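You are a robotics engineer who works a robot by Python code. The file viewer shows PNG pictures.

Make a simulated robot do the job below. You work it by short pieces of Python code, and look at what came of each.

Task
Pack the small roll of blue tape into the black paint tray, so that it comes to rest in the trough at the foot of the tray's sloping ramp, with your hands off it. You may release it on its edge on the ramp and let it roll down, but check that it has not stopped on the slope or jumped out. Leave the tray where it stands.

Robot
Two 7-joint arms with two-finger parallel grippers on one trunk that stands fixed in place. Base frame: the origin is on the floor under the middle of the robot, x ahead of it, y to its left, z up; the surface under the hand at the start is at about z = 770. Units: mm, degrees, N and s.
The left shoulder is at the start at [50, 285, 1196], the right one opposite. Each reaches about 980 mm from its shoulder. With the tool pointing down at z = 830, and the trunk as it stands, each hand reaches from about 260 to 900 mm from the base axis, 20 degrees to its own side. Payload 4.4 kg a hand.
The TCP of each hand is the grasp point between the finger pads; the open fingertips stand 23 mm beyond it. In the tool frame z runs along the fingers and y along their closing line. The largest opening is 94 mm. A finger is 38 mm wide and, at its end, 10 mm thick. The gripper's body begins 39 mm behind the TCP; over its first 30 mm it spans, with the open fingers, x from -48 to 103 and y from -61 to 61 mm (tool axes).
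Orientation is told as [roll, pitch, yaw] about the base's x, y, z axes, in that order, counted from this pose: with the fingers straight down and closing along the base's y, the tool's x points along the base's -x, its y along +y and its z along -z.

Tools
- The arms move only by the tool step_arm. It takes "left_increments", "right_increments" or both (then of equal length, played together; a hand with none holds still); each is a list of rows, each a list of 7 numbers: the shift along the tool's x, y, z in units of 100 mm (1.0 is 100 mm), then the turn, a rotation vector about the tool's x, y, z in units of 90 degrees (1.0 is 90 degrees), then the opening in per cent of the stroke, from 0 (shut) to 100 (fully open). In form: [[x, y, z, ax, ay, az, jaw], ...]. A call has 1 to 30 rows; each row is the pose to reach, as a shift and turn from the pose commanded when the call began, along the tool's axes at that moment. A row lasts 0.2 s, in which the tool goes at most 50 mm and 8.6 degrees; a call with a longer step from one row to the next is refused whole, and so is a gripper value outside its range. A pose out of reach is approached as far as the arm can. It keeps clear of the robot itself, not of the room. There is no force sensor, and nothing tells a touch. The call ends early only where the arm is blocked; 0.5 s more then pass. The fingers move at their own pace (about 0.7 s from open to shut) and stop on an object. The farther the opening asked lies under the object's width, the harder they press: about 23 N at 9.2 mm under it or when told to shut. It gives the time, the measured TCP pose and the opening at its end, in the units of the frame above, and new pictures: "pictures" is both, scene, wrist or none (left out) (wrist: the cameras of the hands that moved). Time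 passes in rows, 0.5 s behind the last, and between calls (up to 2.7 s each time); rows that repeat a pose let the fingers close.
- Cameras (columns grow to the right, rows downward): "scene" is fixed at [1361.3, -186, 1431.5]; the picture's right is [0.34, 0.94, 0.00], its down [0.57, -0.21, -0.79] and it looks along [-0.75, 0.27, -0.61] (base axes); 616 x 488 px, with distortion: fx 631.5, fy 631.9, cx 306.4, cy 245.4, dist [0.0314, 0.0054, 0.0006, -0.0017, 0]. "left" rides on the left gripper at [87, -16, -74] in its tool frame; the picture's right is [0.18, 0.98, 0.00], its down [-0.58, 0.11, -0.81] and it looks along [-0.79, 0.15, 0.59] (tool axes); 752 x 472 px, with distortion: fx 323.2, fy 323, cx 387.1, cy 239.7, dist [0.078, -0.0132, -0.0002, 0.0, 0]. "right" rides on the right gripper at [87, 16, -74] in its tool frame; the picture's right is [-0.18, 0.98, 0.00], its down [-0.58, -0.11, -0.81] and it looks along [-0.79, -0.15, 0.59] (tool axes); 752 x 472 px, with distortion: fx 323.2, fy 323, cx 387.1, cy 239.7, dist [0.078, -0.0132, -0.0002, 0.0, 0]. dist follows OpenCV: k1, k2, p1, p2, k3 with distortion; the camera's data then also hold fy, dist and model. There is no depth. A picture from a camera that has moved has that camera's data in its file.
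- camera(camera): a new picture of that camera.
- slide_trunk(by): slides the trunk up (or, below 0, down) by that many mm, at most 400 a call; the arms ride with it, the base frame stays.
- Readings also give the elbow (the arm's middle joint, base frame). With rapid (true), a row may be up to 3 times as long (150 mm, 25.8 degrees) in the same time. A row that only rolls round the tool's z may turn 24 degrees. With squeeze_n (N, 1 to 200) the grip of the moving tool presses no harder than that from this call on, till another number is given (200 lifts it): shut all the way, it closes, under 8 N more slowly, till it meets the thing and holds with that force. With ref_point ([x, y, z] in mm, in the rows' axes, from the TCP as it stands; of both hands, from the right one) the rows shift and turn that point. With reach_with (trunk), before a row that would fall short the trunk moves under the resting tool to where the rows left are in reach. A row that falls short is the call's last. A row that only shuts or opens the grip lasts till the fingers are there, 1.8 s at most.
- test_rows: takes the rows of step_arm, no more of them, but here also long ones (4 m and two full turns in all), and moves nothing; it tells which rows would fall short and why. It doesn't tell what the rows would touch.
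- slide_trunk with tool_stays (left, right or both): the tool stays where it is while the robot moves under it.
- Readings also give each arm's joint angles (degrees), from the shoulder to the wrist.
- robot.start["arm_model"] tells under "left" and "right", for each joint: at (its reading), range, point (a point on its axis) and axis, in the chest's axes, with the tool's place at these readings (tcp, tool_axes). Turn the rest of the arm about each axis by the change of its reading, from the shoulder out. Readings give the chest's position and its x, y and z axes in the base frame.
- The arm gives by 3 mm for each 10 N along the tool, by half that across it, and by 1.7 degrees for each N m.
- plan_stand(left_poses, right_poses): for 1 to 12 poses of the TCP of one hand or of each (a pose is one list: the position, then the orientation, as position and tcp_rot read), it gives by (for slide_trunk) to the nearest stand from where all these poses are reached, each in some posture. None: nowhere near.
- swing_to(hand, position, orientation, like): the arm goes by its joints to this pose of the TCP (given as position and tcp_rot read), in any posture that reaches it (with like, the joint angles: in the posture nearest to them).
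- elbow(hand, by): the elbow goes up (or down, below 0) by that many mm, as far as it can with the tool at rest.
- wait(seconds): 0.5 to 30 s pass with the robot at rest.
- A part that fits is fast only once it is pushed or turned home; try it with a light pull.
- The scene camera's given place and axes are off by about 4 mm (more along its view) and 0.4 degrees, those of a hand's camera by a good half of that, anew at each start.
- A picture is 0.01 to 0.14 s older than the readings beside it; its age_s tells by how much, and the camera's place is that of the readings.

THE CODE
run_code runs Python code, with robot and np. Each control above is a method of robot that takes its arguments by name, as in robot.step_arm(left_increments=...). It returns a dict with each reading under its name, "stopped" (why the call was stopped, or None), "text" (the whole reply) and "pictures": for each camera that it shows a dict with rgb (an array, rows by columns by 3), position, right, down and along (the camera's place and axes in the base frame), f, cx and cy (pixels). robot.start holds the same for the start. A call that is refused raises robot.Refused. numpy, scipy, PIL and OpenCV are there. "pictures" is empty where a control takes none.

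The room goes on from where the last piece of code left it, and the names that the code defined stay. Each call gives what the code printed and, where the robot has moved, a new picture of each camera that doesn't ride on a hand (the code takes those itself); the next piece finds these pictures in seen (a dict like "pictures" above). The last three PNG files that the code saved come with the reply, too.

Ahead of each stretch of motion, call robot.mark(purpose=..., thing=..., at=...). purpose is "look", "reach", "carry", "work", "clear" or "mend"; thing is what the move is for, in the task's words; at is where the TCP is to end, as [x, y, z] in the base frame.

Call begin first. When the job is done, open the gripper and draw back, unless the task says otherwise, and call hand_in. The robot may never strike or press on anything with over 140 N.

Request:
begin()

```text
The code runs in /workdir/runs/start0.
clock: 0.0
left_position: [629.4, 318.8, 1073.2]
left_tcp_rot: [0.0, 0.0, 0.0]
left_opening: 93.9
left_joint angles: [64.9, 41.6, -48.0, 95.4, 72.1, -115.2, 42.8]
left_elbow: [349.3, 551.6, 1072.9]
right_position: [604.3, -214.4, 1108.5]
right_tcp_rot: [0.0, -0.1, 0.0]
right_opening: 93.7
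right_joint angles: [79.6, 37.6, -65.4, 99.0, -95.7, 109.1, -121.4]
right_elbow: [389.6, -527.9, 1140.6]
trunk travel left (down, up): [-275.0, 288.0]
chest position: [-0.1, -0.6, 1195.3]
chest axes: [[1.0, 0.0, 0.0], [0.0, 1.0, 0.0], [0.0, 0.0, 1.0]]
at 0 s; pictures: scene
```

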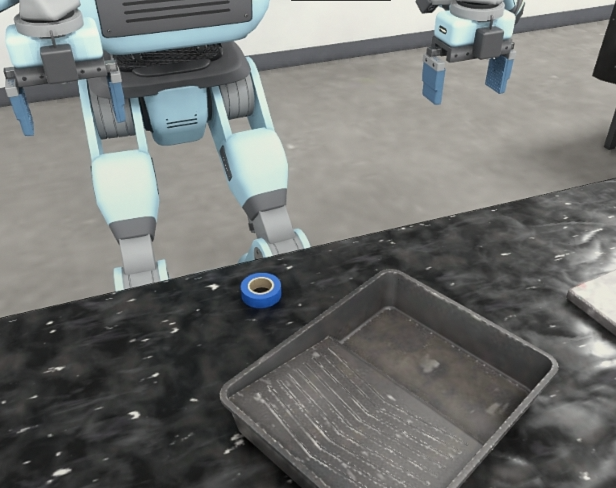

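```python
from PIL import Image
import cv2
print(robot.start.keys())
print(robot.start['text'])
print(robot.start['arm_model'])
P={}
for c in ['scene','left','right']:
    r=robot.camera(camera=c)
    p=r['pictures'][c]; P[c]=p
    print(c,{k:v for k,v in p.items() if k!='rgb'})
    im=Image.fromarray(p['rgb']); im=im.resize((im.width*2,im.height*2),Image.LANCZOS); im.save(c+'.png')
```

```text
dict_keys(['stopped', 'text', 'clock', 'left_position', 'left_tcp_rot', 'left_opening', 'left_joint angles', 'left_elbow', 'right_position', 'right_tcp_rot', 'right_opening', 'right_joint angles', 'right_elbow', 'trunk travel left (down, up)', 'chest position', 'chest axes', 'pictures', 'arm_model'])
clock: 0.0
left_position: [629.4, 318.8, 1073.2]
left_tcp_rot: [0.0, 0.0, 0.0]
left_opening: 93.9
left_joint angles: [64.9, 41.6, -48.0, 95.4, 72.1, -115.2, 42.8]
left_elbow: [349.3, 551.6, 1072.9]
right_position: [604.3, -214.4, 1108.5]
right_tcp_rot: [0.0, -0.1, 0.0]
right_opening: 93.7
right_joint angles: [79.6, 37.6, -65.4, 99.0, -95.7, 109.1, -121.4]
right_elbow: [389.6, -527.9, 1140.6]
trunk travel left (down, up): [-275.0, 288.0]
chest position: [-0.1, -0.6, 1195.3]
chest axes: [[1.0, 0.0, 0.0], [0.0, 1.0, 0.0], [0.0, 0.0, 1.0]]
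{'left': {'at': [64.94, 41.61, -47.99, 95.36, 72.11, -115.17, 42.85], 'range': [[-66.0, 170.0], [-23.0, 147.0], [-147.0, 147.0], [2.0, 144.0], [-164.0, 164.0], [-115.0, 115.0], [-172.0, 172.0]], 'point': [[50.0, 209.4, 0.0], [50.0, 285.0, 0.0], [135.3, 368.7, -39.9], [349.1, 552.8, -125.0], [448.9, 486.3, -76.2], [629.5, 318.9, 39.4], [629.5, 318.9, -15.6]], 'axis': [[0.0, -1.0, 0.0], [0.4235, 0.0, 0.9059], [-0.6773, -0.6641, 0.3166], [0.0879, -0.5003, -0.8614], [-0.664, 0.6152, -0.4251], [-0.6797, -0.7335, 0.0001], [0.0002, -0.0001, 1.0]], 'slides': [False, False, False, False, False, False, False], 'tcp': [629.5, 318.9, -122.6], 'tool_axes': [[-1.0, -0.0006, 0.0002], [-0.0006, 1.0, 0.0001], [-0.0002, 0.0001, -1.0]]}, 'right': {'at': [79.55, 37.57, -65.4, 98.96, -95.71, 109.11, -121.35], 'range': [[-66.0, 170.0], [-23.0, 147.0], [-147.0, 147.0], [2.0, 144.0], [-164.0, 164.0], [-115.0, 115.0], [-172.0, 172.0]], 'point': [[50.0, -209.4, 0.0], [50.0, -285.0, 0.0], [148.2, -361.8, -18.1], [389.8, -526.7, -54.2], [470.1, -433.2, -14.2], [603.8, -213.7, 74.9], [603.8, -213.7, 19.9]], 'axis': [[0.0, -1.0, 0.0], [-0.1814, 0.0, -0.9834], [0.7795, -0.6097, -0.1438], [-0.0846, -0.3299, 0.9402], [0.4916, 0.8069, 0.3274], [-0.854, 0.5203, -0.0001], [0.0001, 0.0, -1.0]], 'slides': [False, False, False, False, False, False, False], 'tcp': [603.8, -213.7, -87.1], 'tool_axes': [[-1.0, 0.0001, -0.0001], [0.0001, 1.0, 0.0], [0.0001, 0.0, -1.0]]}}
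scene {'position': array([1361.3, -186. , 1431.5]), 'right': array([0.3406, 0.9402, 0.    ]), 'down': array([ 0.5714, -0.207 , -0.7942]), 'along': array([-0.7467,  0.2705, -0.6077]), 'f': 631.5, 'cx': 306.4, 'cy': 245.4, 'fy': 631.9, 'dist': array([ 0.0314,  0.0054,  0.0006, -0.0017,  0.    ]), 'model': 'radial', 'age_s': 0.029}
left {'position': array([ 541.8,  302.9, 1148.1]), 'right': array([-1.854e-01,  9.827e-01, -2.000e-04]), 'down': array([0.5819, 0.11  , 0.8058]), 'along': array([ 0.7918,  0.1493, -0.5923]), 'f': 323.2, 'cx': 387.1, 'cy': 239.7, 'fy': 323.0, 'dist': array([ 0.078 , -0.0132, -0.0002,  0.    ,  0.    ]), 'model': 'radial', 'age_s': 0.053}
right {'position': array([ 516.5, -196.5, 1183.3]), 'right': array([1.851e-01, 9.827e-01, 7.000e-04]), 'down': array([ 0.581 , -0.1099,  0.8064]), 'along': array([ 0.7926, -0.1488, -0.5913]), 'f': 323.2, 'cx': 387.1, 'cy': 239.7, 'fy': 323.0, 'dist': array([ 0.078 , -0.0132, -0.0002,  0.    ,  0.    ]), 'model': 'radial', 'age_s': 0.044}
at 0 s; pictures: scene.png, left.png, right.png
```

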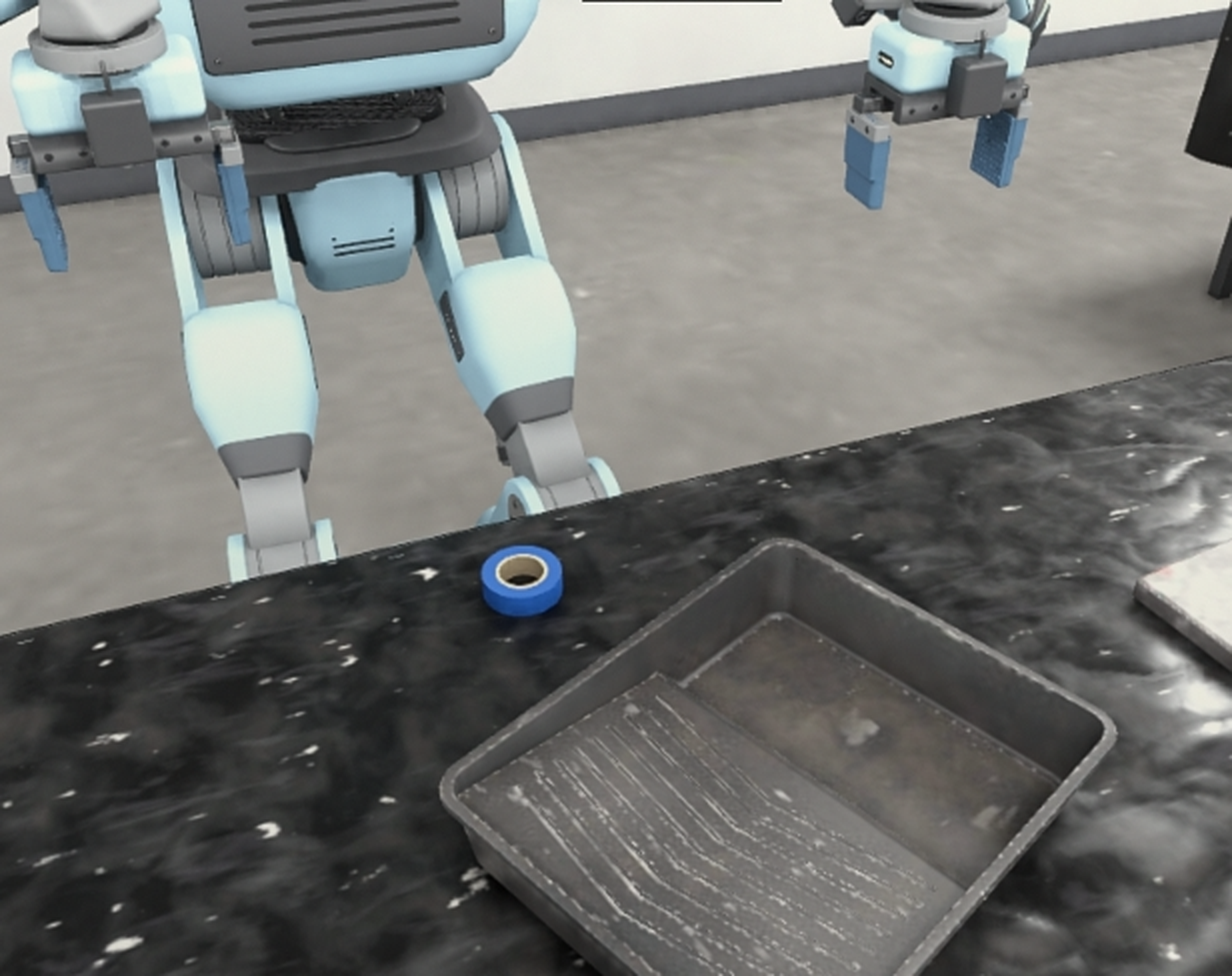

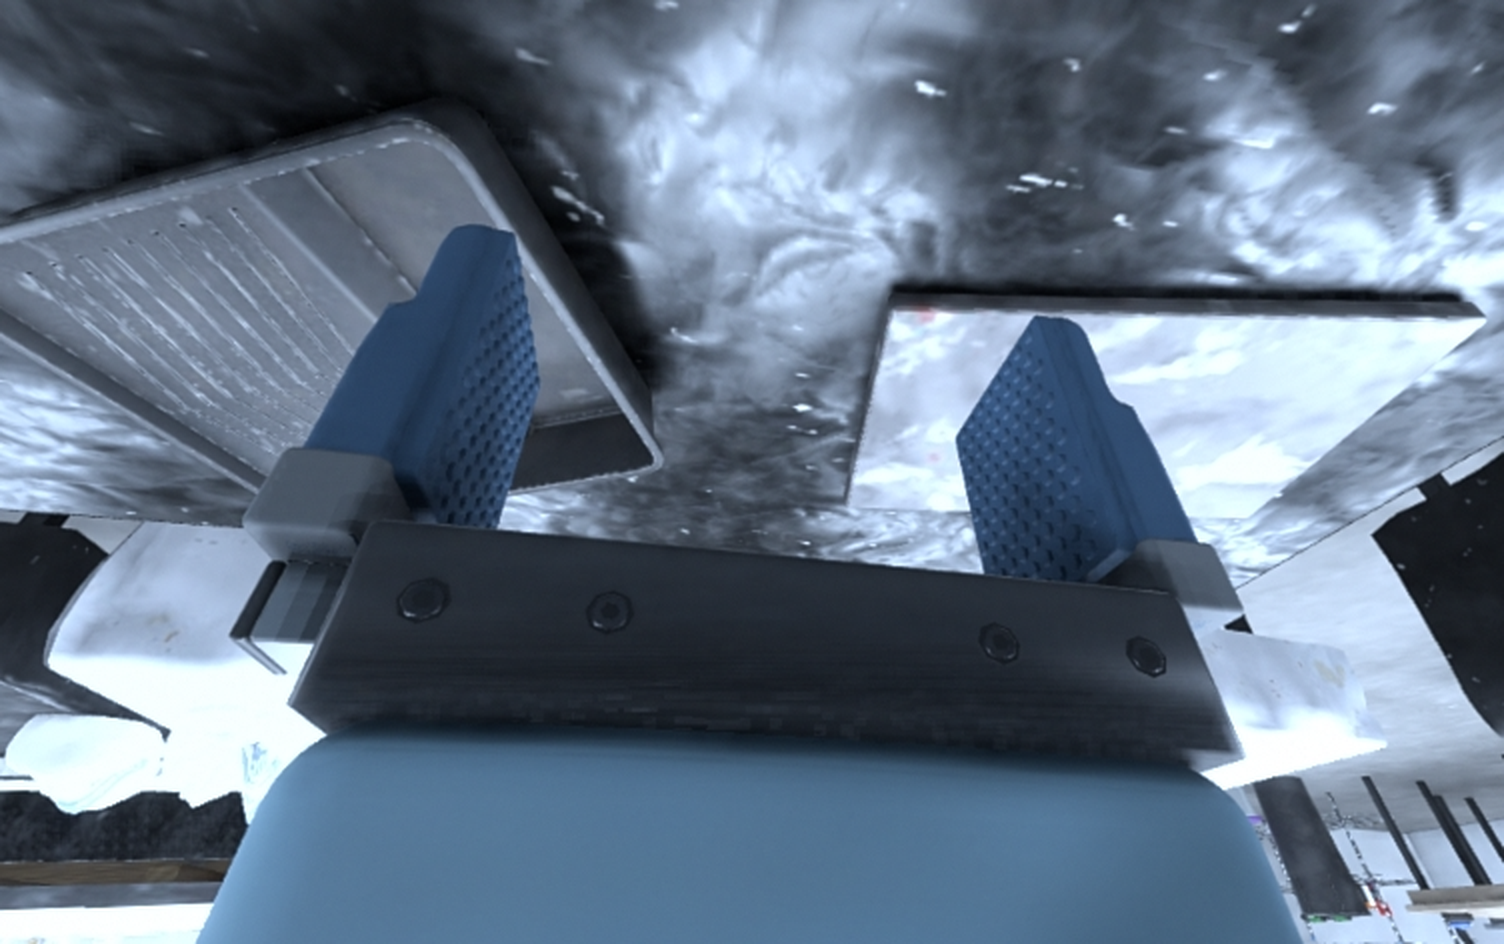

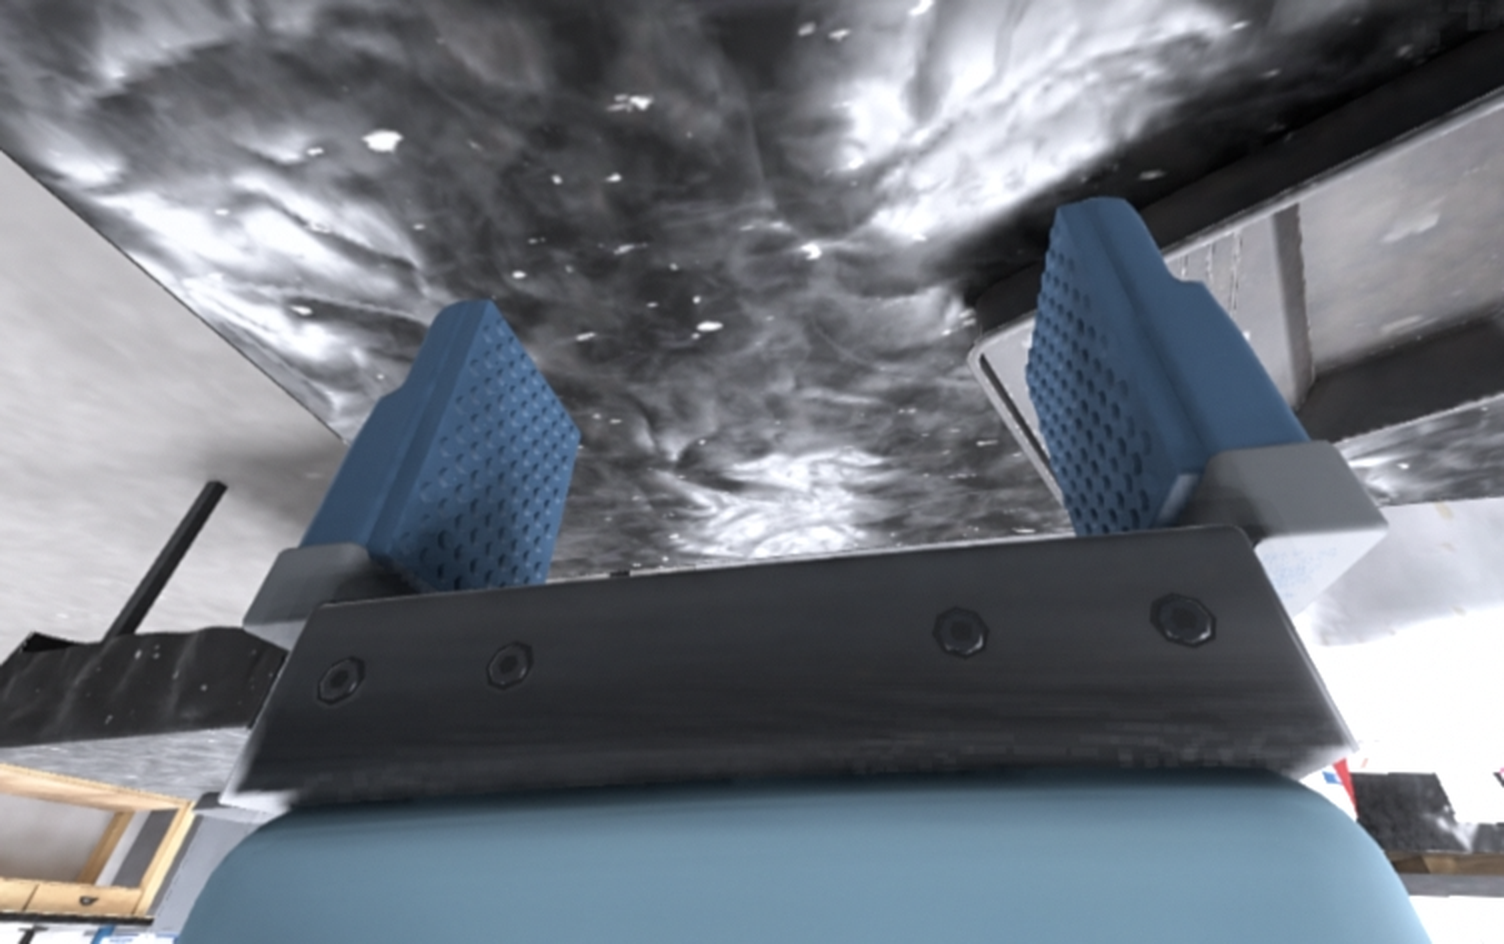

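```python
def ray(p,u,v):
    K=np.array([[p['f'],0,p['cx']],[0,p['fy'],p['cy']],[0,0,1]])
    x,y=cv2.undistortPoints(np.array([[[u,v]]],float),K,np.array(p['dist']))[0,0]
    d=x*p['right']+y*p['down']+p['along']
    return np.array(p['position']),d/np.linalg.norm(d)
def onz(p,u,v,z):
    o,d=ray(p,u,v); return o+d*(z-o[2])/d[2]
def proj(p,X):
    X=np.atleast_2d(X)-p['position']
    R=np.array([p['right'],p['down'],p['along']])
    K=np.array([[p['f'],0,p['cx']],[0,p['fy'],p['cy']],[0,0,1]])
    return cv2.projectPoints((X@R.T).astype(float),np.zeros(3),np.zeros(3),K,np.array(p['dist']))[0][:,0]
def tri(obs):
    A=np.zeros((3,3));b=np.zeros(3);rs=[]
    for p,u,v in obs:
        o,d=ray(p,u,v);M=np.eye(3)-np.outer(d,d);A+=M;b+=M@o;rs.append((o,M))
    X=np.linalg.solve(A,b)
    return X.round(1),[round(float(np.linalg.norm(M@(X-o))),1) for o,M in rs]
def crop(p,box,s,name,gamma=1):
    a=p['rgb']
    if gamma!=1: a=(255*(a/255.)**gamma).astype(np.uint8)
    im=Image.fromarray(a).crop(box); im=im.resize((im.width*s,im.height*s),Image.BICUBIC); im.save(name)
crop(P['scene'],(225,255,300,325),12,'a.png')
crop(P['scene'],(200,250,580,488),4,'b.png',0.7)
crop(P['left'],(0,20,380,280),4,'c.png',0.8)
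S=P['scene']
for uv in [(261,286),(261,308),(241,290),(282,290)]:
    print(uv,[onz(S,*uv,z).round(1) for z in (770,790)])
```

```text
(261, 286) [array([623.7,   4.5, 770. ]), array([646. ,  -1.3, 790. ])]
(261, 308) [array([672.5, -10.1, 770. ]), array([693.3, -15.4, 790. ])]
(241, 290) [array([622.1, -27.9, 770. ]), array([644.5, -32.7, 790. ])]
(282, 290) [array([644.2,  32.9, 770. ]), array([665.9,  26.2, 790. ])]
at 0 s; pictures: a.png, b.png, c.png
```

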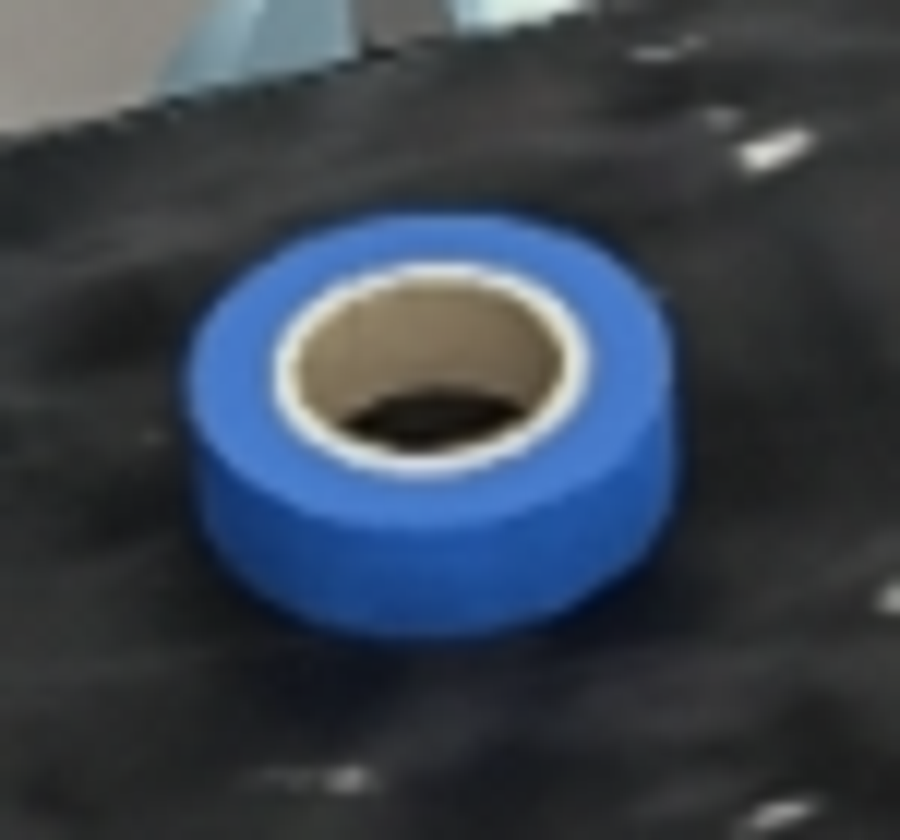

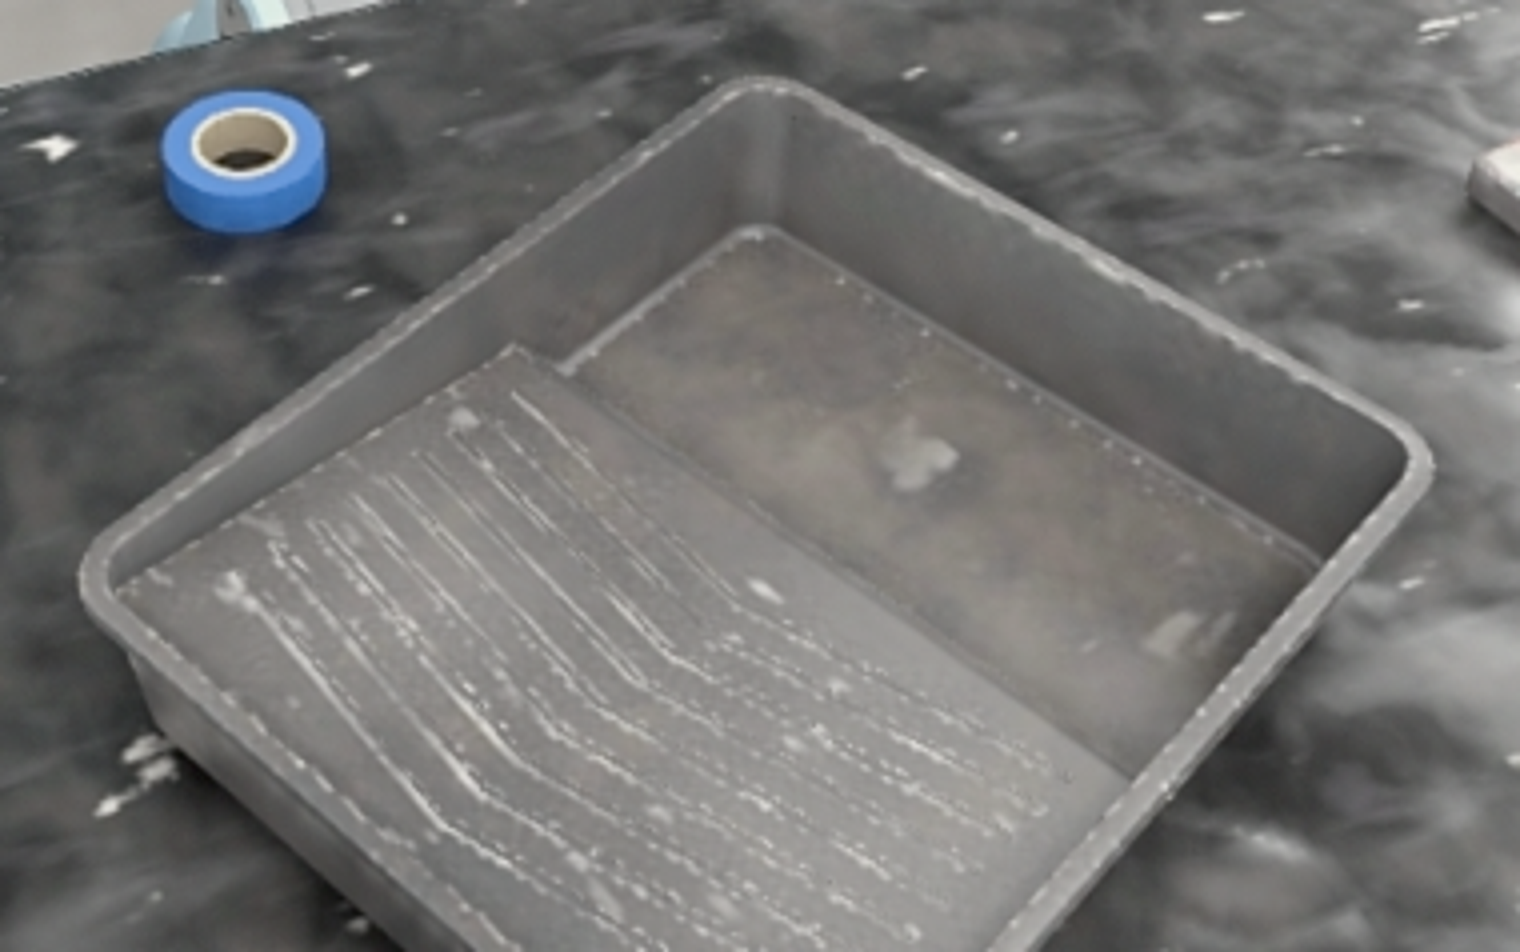

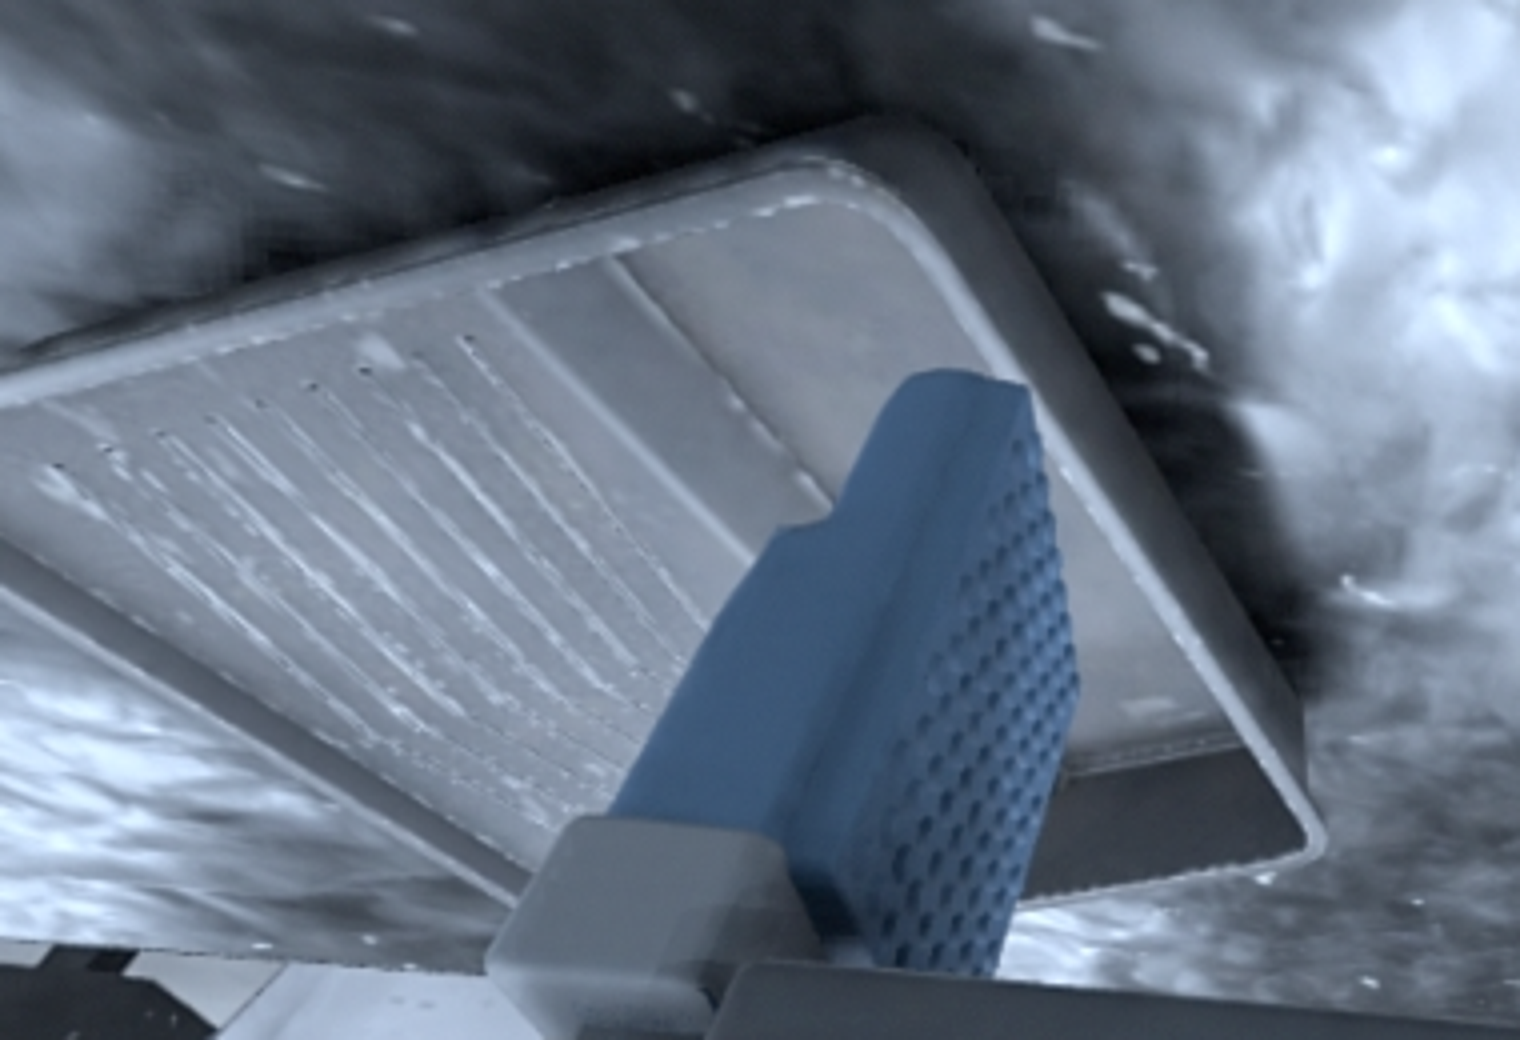

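```python
L=P['left'];Rr=P['right']
def sb(x,y): return (S,200+(x+.5)/4-.5,250+(y+.5)/4-.5)
def lc(x,y): return (L,(x+.5)/4-.5,20+(y+.5)/4-.5)
def r2(x,y): return (Rr,(x+.5)/2-.5,(y+.5)/2-.5)
print('A',tri([sb(765,85),lc(850,180)]))
print('B',tri([sb(1422,462),lc(1316,845)]))
print('ramp blob low',tri([sb(461,418),lc(377,350)]))
print('ramp blob high',tri([sb(236,590),lc(55,485)]))
print('trough blob far',tri([sb(1170,635),lc(1150,707)]))
print('trough blob far',tri([sb(1170,635),lc(1150,707),r2(1402,326)]))
print('trough blob',tri([sb(920,460),r2(1412,230)]))
print('C', tri([sb(93,580),r2(975,355)]))
for n,(x,y),z in [('A',(765,85),835),('B',(1422,462),835),('C',(93,580),835),('floorcorner',(757,232),773),('floor',(563,370),773),('floorfar',(1320,565),773),('ramp edge',(517,347),795),('ramp edge far',(1130,778),795)]:
    print(n,onz(*sb(x,y),z).round(1))
# table
print(tri([(S,574/1,291),(L,(891+.5)/2-.5,(305+.5)/2-.5)]))
# tape
def sa(x,y): return (S,225+(x+.5)/12-.5,255+(y+.5)/12-.5)
for z in (786,790,794):
    print(z,[onz(*sa(*q),z).round(1) for q in [(432,368),(187,385),(677,360),(432,210),(432,530)]])
print(onz(*sa(432,638),770))
crop(Rr,(470,20,752,280),5,'a.png',0.8)
```

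```text
A (array([725.2, 174.6, 833. ]), [2.9, 2.9])
B (array([960.6, 288.1, 831.3]), [1.4, 1.4])
ramp blob low (array([818. ,  22.9, 803.7]), [0.0, 0.0])
ramp blob high (array([872.8, -71.6, 819.3]), [1.0, 1.0])
trough blob far (array([955.5, 213.7, 773.1]), [0.2, 0.2])
trough blob far (array([955.8, 213.7, 774. ]), [0.4, 1.0, 1.2])
trough blob (array([864.6, 173.8, 774.8]), [0.1, 0.1])
C (array([ 865.2, -113.2,  831.3]), [1.2, 1.2])
A [729.  175.7 835. ]
B [963.2 286.8 835. ]
C [ 868.1 -112.5  835. ]
floorcorner [741.1 172.  773. ]
floor [782.4  75.4 773. ]
floorfar [947.7 276.1 773. ]
ramp edge [786.1  55.7 795. ]
ramp edge far [1009.2  160.7  795. ]
(array([815.9, 440.8, 785.5]), [5.7, 5.7])
786 [array([ 6.395e+02, -3.000e-01,  7.860e+02]), array([631.9, -30.9, 786. ]), array([648.8,  30. , 786. ]), array([608.9,   8.9, 786. ]), array([669.3,  -9.1, 786. ])]
790 [array([644. ,  -1.4, 790. ]), array([636.4, -31.9, 790. ]), array([653.2,  28.7, 790. ]), array([613.6,   7.7, 790. ]), array([673.6, -10.2, 790. ])]
794 [array([648.4,  -2.6, 794. ]), array([640.9, -32.8, 794. ]), array([657.6,  27.3, 794. ]), array([618.2,   6.4, 794. ]), array([677.9, -11.3, 794. ])]
[671.66495466 -10.56827428 770.        ]
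at 0 s; pictures: a.png
```

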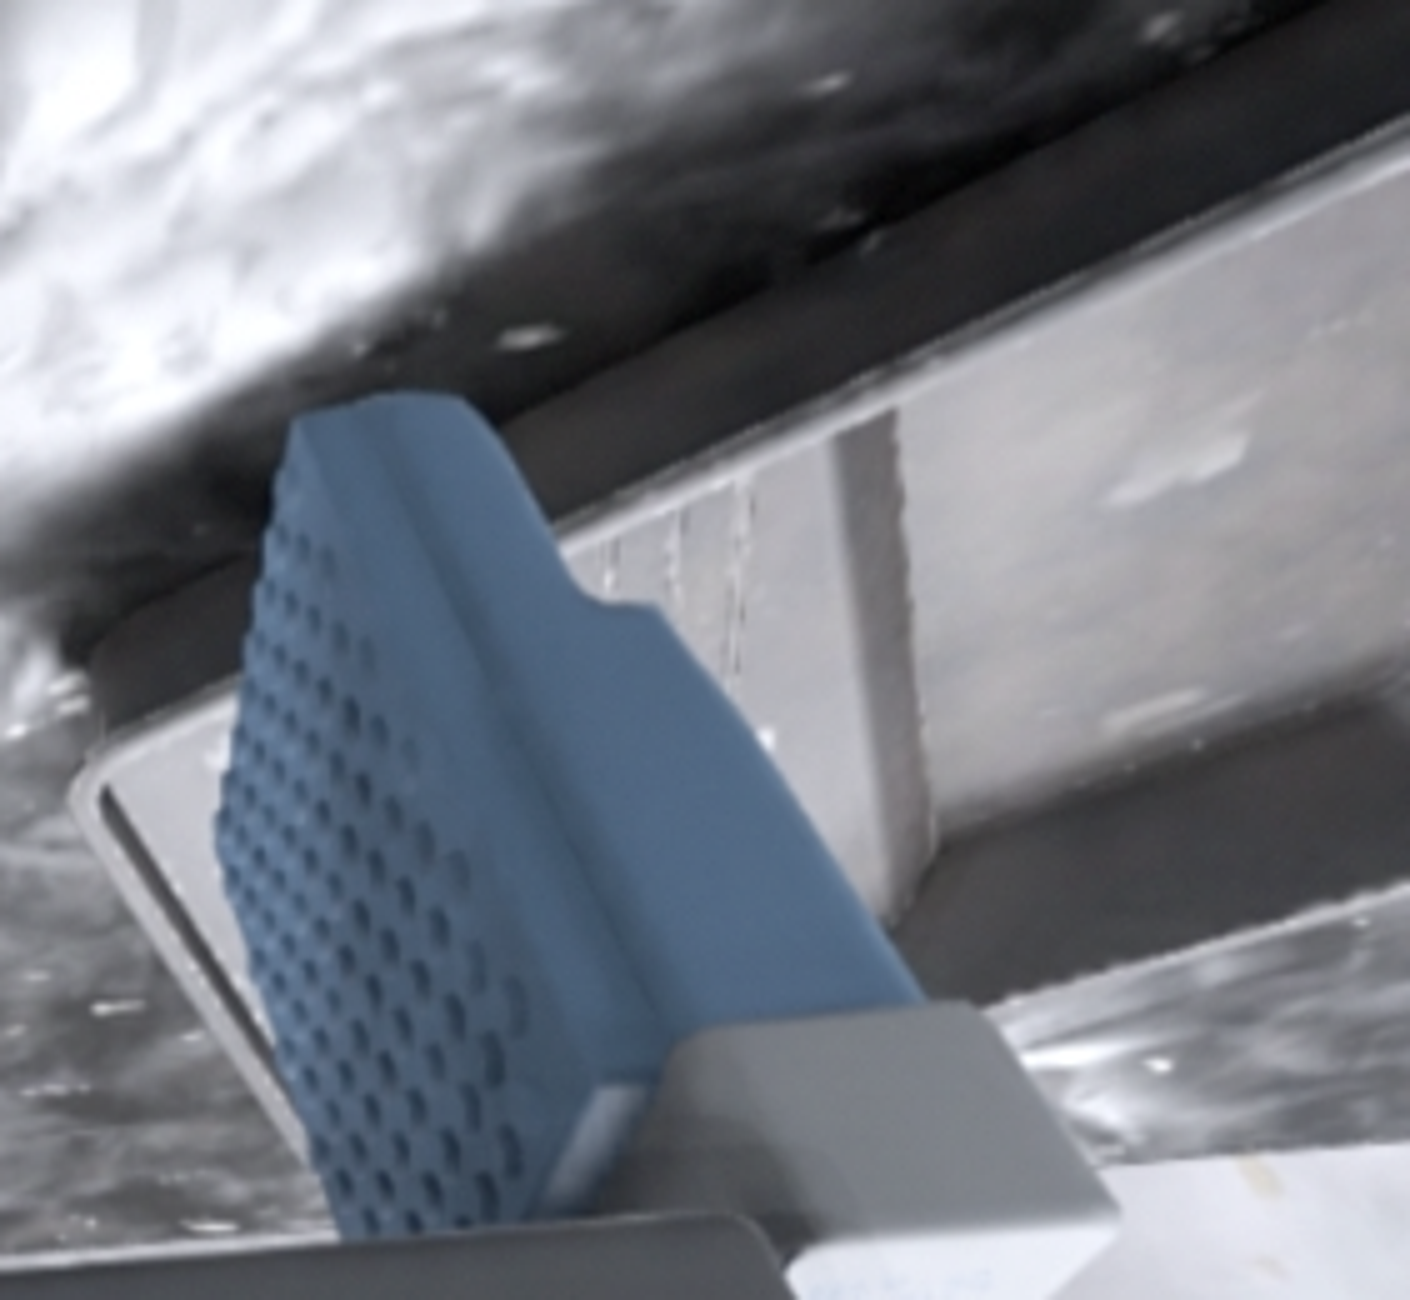

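```python
from scipy.spatial.transform import Rotation as Rot, Slerp
R0=np.diag([-1.,1,-1])
def Rof(rpy): return Rot.from_euler('xyz',rpy,degrees=True).as_matrix()@R0
def rows_from(p0,rpy0,poses):
    Ra=Rof(rpy0); out=[]
    for p,rpy,j in poses:
        d=Ra.T@(np.array(p,float)-np.array(p0,float))/100
        rv=Rot.from_matrix(Ra.T@Rof(rpy)).as_rotvec(degrees=True)/90
        out.append([*map(float,d),*map(float,rv),float(j)])
    return out
uu=np.array([.902,.432]);vv=np.array([-.432,.902])
for n,q in dict(A=(725.2,174.6),B=(960.6,288.1),C=(865.2,-113.2),fc=(741.1,172),ff=(947.7,276.1)).items(): print(n,np.dot(q,uu).round(),np.dot(q,vv).round())
def ra(x,y): return (Rr,470+(x+.5)/5-.5,20+(y+.5)/5-.5)
for q in [ra(897,415),ra(935,835),lc(615,258),lc(828,505)]:
    X=onz(*q,774); print('foot',X.round(),(X[:2]@uu).round(),(X[:2]@vv).round())
for q in [ra(830,440),lc(485,290),lc(750,560),sb(517,347),sb(1130,778)]:
    X=onz(*q,798); print('edge',X.round(),(X[:2]@uu).round(),(X[:2]@vv).round())
for q in [sb(900,310),sb(1200,495)]:
    X=onz(*q,775); print('back',X.round(),(X[:2]@uu).round(),(X[:2]@vv).round())
pl=810*uu-218*vv; print(pl)
p0=robot.start['left_position'];r0=robot.start['left_tcp_rot']
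for yaw in (-64,):
    poses=[([642,-1,870],[0,0,yaw],100),([642,-1,798],[0,0,yaw],100),([642,-1,880],[0,0,yaw],100),([*pl,885],[0,0,yaw],100),([*pl,803],[0,0,yaw],100)]
    print(robot.test_rows(left_increments=rows_from(p0,r0,poses))['text'])
    print(robot.plan_stand(left_poses=[[*map(float,p),*r] for p,r,j in poses])['text'])
```

```text
A 730.0 -156.0
B 991.0 -155.0
C 732.0 -476.0
fc 743.0 -165.0
ff 974.0 -160.0
foot [830.  95. 774.] 789.0 -273.0
foot [1001.  175.  774.] 979.0 -274.0
foot [795.  78. 774.] 751.0 -274.0
foot [874. 113. 774.] 837.0 -275.0
edge [815.  65. 798.] 763.0 -293.0
edge [796.  55. 798.] 742.0 -294.0
edge [882.  95. 798.] 836.0 -295.0
edge [789.  55. 798.] 735.0 -292.0
edge [1011.  159.  798.] 981.0 -293.0
back [798. 202. 775.] 807.0 -163.0
back [910. 255. 775.] 931.0 -163.0
[824.796 153.284]
every row is in reach
by: None
at 0 s; pictures: scene
```

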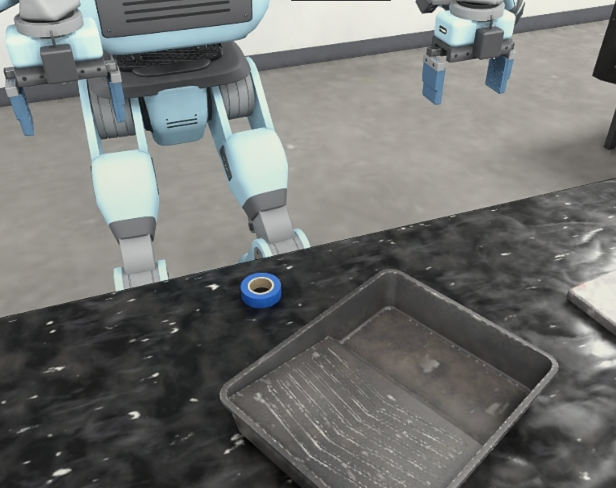

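```python
for yaw in (-64,-40,0,26):
  for U in (790,810,830,860):
    q=U*uu-218*vv
    poses=[([642,-1,870],[0,0,yaw],100),([642,-1,798],[0,0,yaw],100),([642,-1,880],[0,0,yaw],100),([*q,885],[0,0,yaw],100),([*q,803],[0,0,yaw],100)]
    print(yaw,U,q.round(),robot.test_rows(left_increments=rows_from(p0,r0,poses))['text'],'|',robot.plan_stand(left_poses=[[*map(float,p),*r] for p,r,j in poses])['text'])
for p,r,j in poses[:3]:
    print(p,robot.plan_stand(left_poses=[[*map(float,p),0,0,-64]])['text'])
```

```text
-64 790 [807. 145.] every row is in reach | by: -200.0
-64 810 [825. 153.] every row is in reach | by: None
-64 830 [843. 162.] left hand would fall short: row 5 (row 5: the arm is stretched; short by 42.0 mm and 0.0 degrees; the last pose is in reach with the trunk moved by -50.0 mm; with reach_with the robot looks for a place from which the rows are in reach) | by: None
-64 860 [870. 175.] left hand would fall short: row 4, 5 (row 4: the arm is stretched; short by 29.0 mm and 0.0 degrees; no clear posture reaches the last pose from here; with reach_with the robot looks for a place from which the rows are in reach) | by: None
-40 790 [807. 145.] every row is in reach | by: -200.0
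-40 810 [825. 153.] every row is in reach | by: None
-40 830 [843. 162.] left hand would fall short: row 5 (row 5: the arm is stretched; short by 42.0 mm and 0.0 degrees; the last pose is in reach with the trunk moved by -50.0 mm; with reach_with the robot looks for a place from which the rows are in reach) | by: None
-40 860 [870. 175.] left hand would fall short: row 4, 5 (row 4: the arm is stretched; short by 29.0 mm and 0.0 degrees; no clear posture reaches the last pose from here; with reach_with the robot looks for a place from which the rows are in reach) | by: None
0 790 [807. 145.] every row is in reach | by: -200.0
0 810 [825. 153.] every row is in reach | by: None
0 830 [843. 162.] left hand would fall short: row 5 (row 5: the arm is stretched; short by 42.0 mm and 0.0 degrees; the last pose is in reach with the trunk moved by -50.0 mm; with reach_with the robot looks for a place from which the rows are in reach) | by: None
0 860 [870. 175.] left hand would fall short: row 4, 5 (row 4: the arm is stretched; short by 29.0 mm and 0.0 degrees; no clear posture reaches the last pose from here; with reach_with the robot looks for a place from which the rows are in reach) | by: None
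26 790 [807. 145.] every row is in reach | by: -200.0
26 810 [825. 153.] every row is in reach | by: None
26 830 [843. 162.] left hand would fall short: row 5 (row 5: the arm is stretched; short by 42.0 mm and 0.0 degrees; the last pose is in reach with the trunk moved by -50.0 mm; with reach_with the robot looks for a place from which the rows are in reach) | by: None
26 860 [870. 175.] left hand would fall short: row 4, 5 (row 4: the arm is stretched; short by 29.0 mm and 0.0 degrees; no clear posture reaches the last pose from here; with reach_with the robot looks for a place from which the rows are in reach) | by: None
[642, -1, 870] by: -100.0
[642, -1, 798] by: -200.0
[642, -1, 880] by: -100.0
at 0 s; pictures: scene
```

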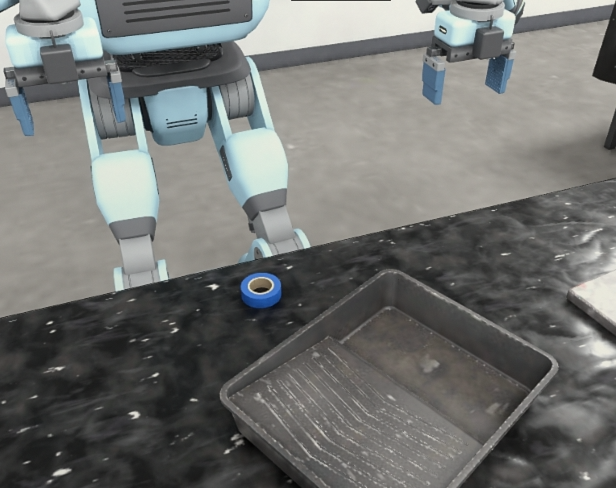

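```python
YAW=-64.4
robot.mark(purpose='reach',thing='small roll of blue tape',at=[642,-1,798])
r=robot.slide_trunk(by=-140); print(r['text'])
def path(p0,rpy0,way,n,j0,j1,ease=True):
    # smooth curve through way points (last has the final rpy), n rows
    from scipy.interpolate import PchipInterpolator
    pts=np.array([p0]+[w for w in way[0]],float)
    s=np.r_[0,np.cumsum(np.linalg.norm(np.diff(pts,axis=0),axis=1))]; s/=s[-1]
    f=PchipInterpolator(s,pts)
    t=np.arange(1,n+1)/n
    e=0.5*t+0.5*(3*t**2-2*t**3) if ease else t
    sl=Slerp([0,1],Rot.from_euler('xyz',[rpy0,way[1]],degrees=True))
    return [(f(x),sl(min(x,1)).as_euler('xyz',degrees=True),j0+(j1-j0)*x) for x in e]
p0=r['left_position'];r0=r['left_tcp_rot']
poses=path(p0,r0,([[638,60,900],[642,-1,865]],[0,0,YAW]),11,100,100)
rows=rows_from(p0,r0,poses)
t=robot.test_rows(left_increments=rows)['text']; print(t)
if 'every row' in t:
    r=robot.step_arm(left_increments=rows,pictures='wrist'); print(r['text'])
    W=r['pictures']['left']; crop(W,(0,0,752,472),2,'a.png')
```

```text
clock: 2.2
left_position: [629.9, 318.9, 933.2]
left_tcp_rot: [0.0, 0.0, 0.0]
left_opening: 93.9
left_joint angles: [65.0, 41.6, -48.0, 95.3, 72.1, -115.2, 42.8]
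left_elbow: [351.2, 554.4, 931.9]
right_position: [603.5, -215.4, 970.0]
right_tcp_rot: [0.0, -0.1, 0.0]
right_opening: 93.7
right_joint angles: [79.5, 37.6, -65.3, 99.0, -95.7, 109.2, -121.3]
right_elbow: [390.2, -524.8, 1000.4]
trunk travel left (down, up): [-135.0, 428.0]
chest position: [-0.1, 0.3, 1056.6]
chest axes: [[1.0, 0.0, 0.0003], [0.0, 1.0, 0.0], [-0.0003, 0.0, 1.0]]
every row is in reach
clock: 4.9
left_position: [642.1, -1.4, 864.7]
left_tcp_rot: [0.1, 0.0, -64.5]
left_opening: 93.9
left_joint angles: [78.8, 11.8, -77.7, 79.1, 77.1, -97.6, 0.8]
left_elbow: [458.1, 350.9, 977.8]
right_position: [603.9, -215.5, 969.5]
right_tcp_rot: [0.0, -0.1, 0.0]
right_opening: 93.7
right_joint angles: [79.6, 37.5, -65.3, 98.9, -95.7, 109.2, -121.4]
right_elbow: [390.2, -524.8, 1000.4]
left joints allow a turn about the tool's z of: [170.0, -180.0]
trunk travel left (down, up): [-135.0, 428.0]
chest position: [-0.3, -0.2, 1055.0]
chest axes: [[1.0, 0.0, 0.0], [0.0, 1.0, 0.0], [0.0, 0.0, 1.0]]
at 5 s; pictures: scene, a.png
```

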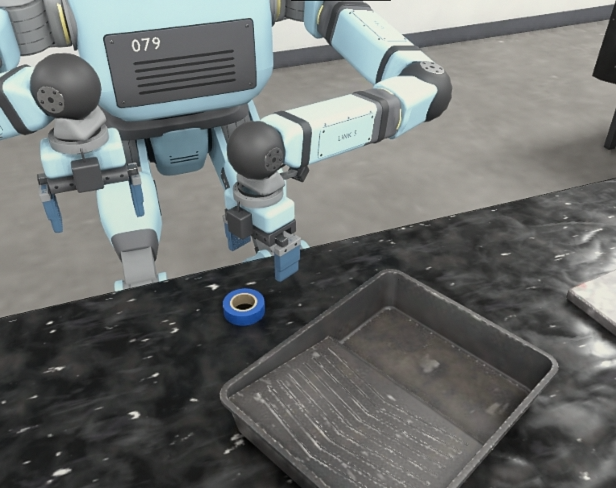

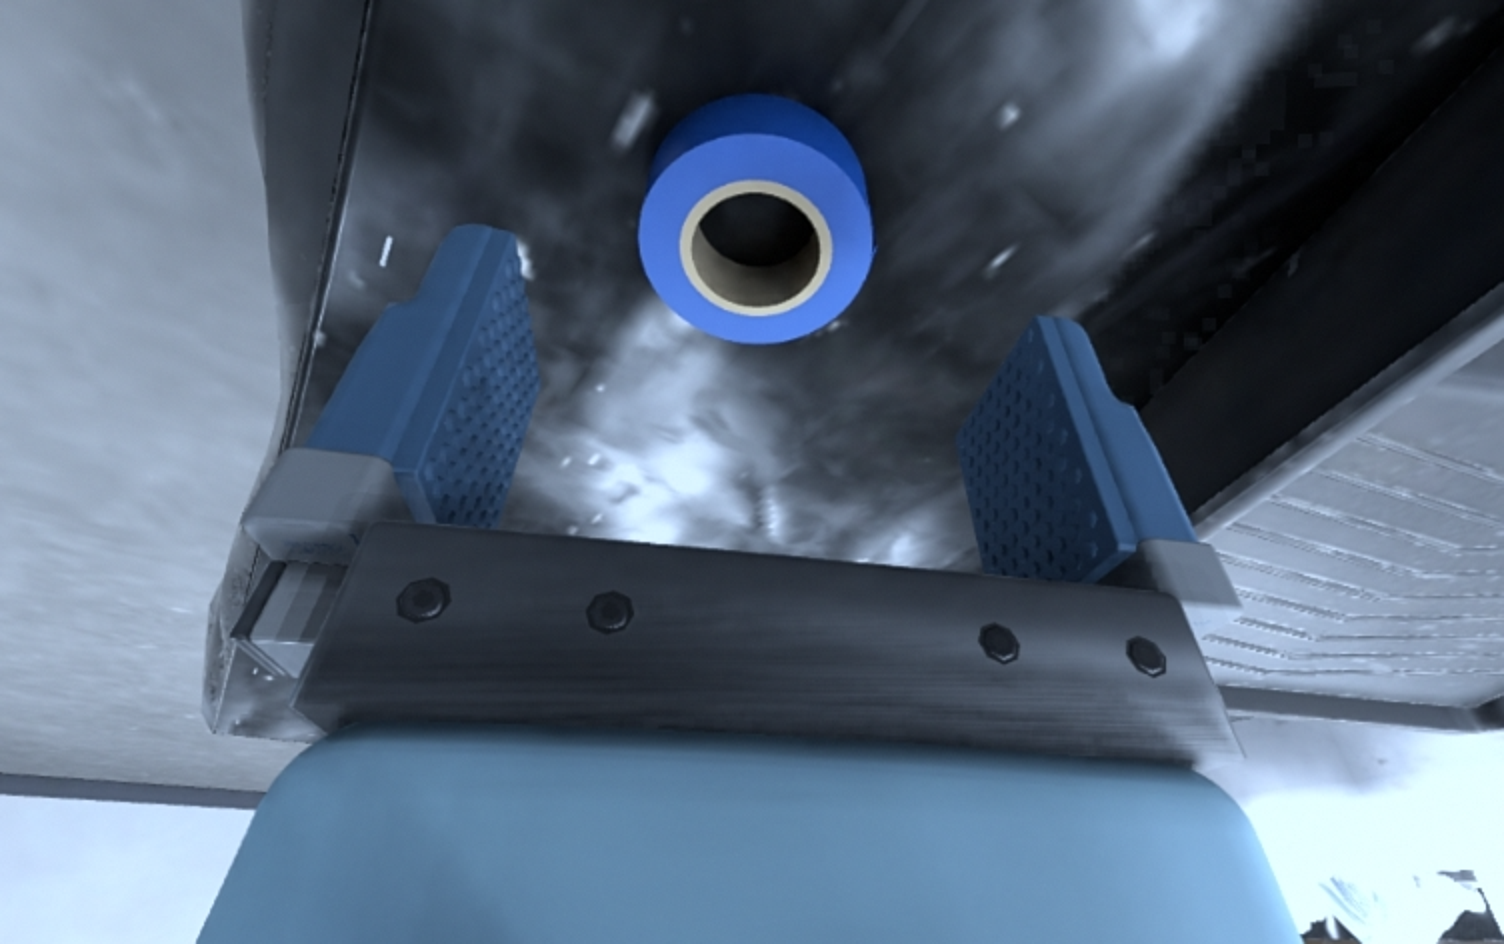

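```python
S2=robot.camera(camera='scene')['pictures']['scene']
W2=robot.camera(camera='left')['pictures']['left']
def core(p,box,thr=None):
    a=p['rgb'].astype(int)
    m=((a[...,2]-a[...,0]>55)&(a[...,2]>110)).astype(np.uint8)
    mm=np.zeros_like(m);mm[box[1]:box[3],box[0]:box[2]]=m[box[1]:box[3],box[0]:box[2]]
    cs,h=cv2.findContours(mm,cv2.RETR_CCOMP,cv2.CHAIN_APPROX_NONE)
    holes=[c for c,hh in zip(cs,h[0]) if hh[3]>=0]
    c=max(holes,key=cv2.contourArea)[:,0]
    return c
def circ(p,c,z):
    X=np.array([onz(p,u,v,z)[:2] for u,v in c])
    A=np.c_[2*X,np.ones(len(X))];s=np.linalg.lstsq(A,(X**2).sum(1),rcond=None)[0]
    return s[:2].round(1),np.sqrt(s[2]+s[:2]@s[:2]).round(1)
for z in (786,789,792,795):
    print(z,'wrist',circ(W,core(W,(300,30,450,190)),z),circ(W2,core(W2,(300,30,450,190)),z),'scene',circ(S2,core(S2,(215,280,272,330)),z),'before',circ(S,core(S,(230,265,290,315)),z))
def w2(x,y): return ((x+.5)/2-.5,(y+.5)/2-.5)
outer=[w2(*q) for q in [(756,133),(639,235),(873,240),(757,344),(672,163),(670,307),(845,305)]]
for z in (789,792): print(circ(W,outer,z))
print('bottom edge',onz(W,*w2(756,94),770),'top edge',onz(W,*w2(756,133),790))
crop(S2,(200,200,330,340),8,'a.png')
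d=np.abs(S2['rgb'].astype(int)-S['rgb'].astype(int)).max(2)
Image.fromarray(np.clip(d*4,0,255).astype(np.uint8)).resize((1232,976)).save('b.png')
```

```text
Traceback (most recent call last):
  File "code7", line 17, in <module>
    print(z,'wrist',circ(W,core(W,(300,30,450,190)),z),circ(W2,core(W2,(300,30,450,190)),z),'scene',circ(S2,core(S2,(215,280,272,330)),z),'before',circ(S,core(S,(230,265,290,315)),z))
                                                               ~~~~^^^^^^^^^^^^^^^^^^^^^
  File "code7", line 10, in core
    c=max(holes,key=cv2.contourArea)[:,0]
      ~~~^^^^^^^^^^^^^^^^^^^^^^^^^^^
ValueError: max() iterable argument is empty
at 5 s; pictures: none, as the robot has not moved
```

```python
for z in (786,789,792,795):
    print(z,'wrist',circ(W,core(W,(300,30,450,190)),z),circ(W2,core(W2,(300,30,450,190)),z))
def w2(x,y): return ((x+.5)/2-.5,(y+.5)/2-.5)
outer=[w2(*q) for q in [(756,133),(639,235),(873,240),(757,344),(672,163),(670,307),(845,305)]]
for z in (789,792): print(circ(W,outer,z))
print('bottom edge',onz(W,*w2(756,94),770),'top edge',onz(W,*w2(756,133),790))
crop(S2,(207,270,282,340),12,'a.png')
d=np.abs(S2['rgb'].astype(int)-S['rgb'].astype(int)).max(2)
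Image.fromarray(np.clip(d*4,0,255).astype(np.uint8)).resize((1232,976)).save('b.png')
```

```text
Traceback (most recent call last):
  File "code8", line 3, in <module>
    print(z,'wrist',circ(W,core(W,(300,30,450,190)),z),circ(W2,core(W2,(300,30,450,190)),z))
                                                               ~~~~^^^^^^^^^^^^^^^^^^^^^
  File "code7", line 10, in core
    c=max(holes,key=cv2.contourArea)[:,0]
      ~~~^^^^^^^^^^^^^^^^^^^^^^^^^^^
ValueError: max() iterable argument is empty
at 5 s; pictures: none, as the robot has not moved
```

```python
crop(W2,(0,0,752,472),2,'a.png')
crop(S2,(0,0,616,488),2,'b.png')
print({k:v for k,v in W2.items() if k!='rgb'})
print({k:v for k,v in W.items() if k!='rgb'})
```

```text
{'position': array([589.2,  71.4, 939.2]), 'right': array([0.8062, 0.5916, 0.0019]), 'down': array([ 0.3482, -0.4772,  0.8069]), 'along': array([ 0.4783, -0.6498, -0.5907]), 'f': 323.2, 'cx': 387.1, 'cy': 239.7, 'fy': 323.0, 'dist': array([ 0.078 , -0.0132, -0.0002,  0.    ,  0.    ]), 'model': 'radial', 'age_s': 0.042}
{'position': array([589.3,  70.9, 939.2]), 'right': array([0.8068, 0.5909, 0.0014]), 'down': array([ 0.349 , -0.4785,  0.8058]), 'along': array([ 0.4768, -0.6496, -0.5922]), 'f': 323.2, 'cx': 387.1, 'cy': 239.7, 'fy': 323.0, 'dist': array([ 0.078 , -0.0132, -0.0002,  0.    ,  0.    ]), 'model': 'radial', 'age_s': 0.041}
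at 5 s; pictures: a.png, b.png
```

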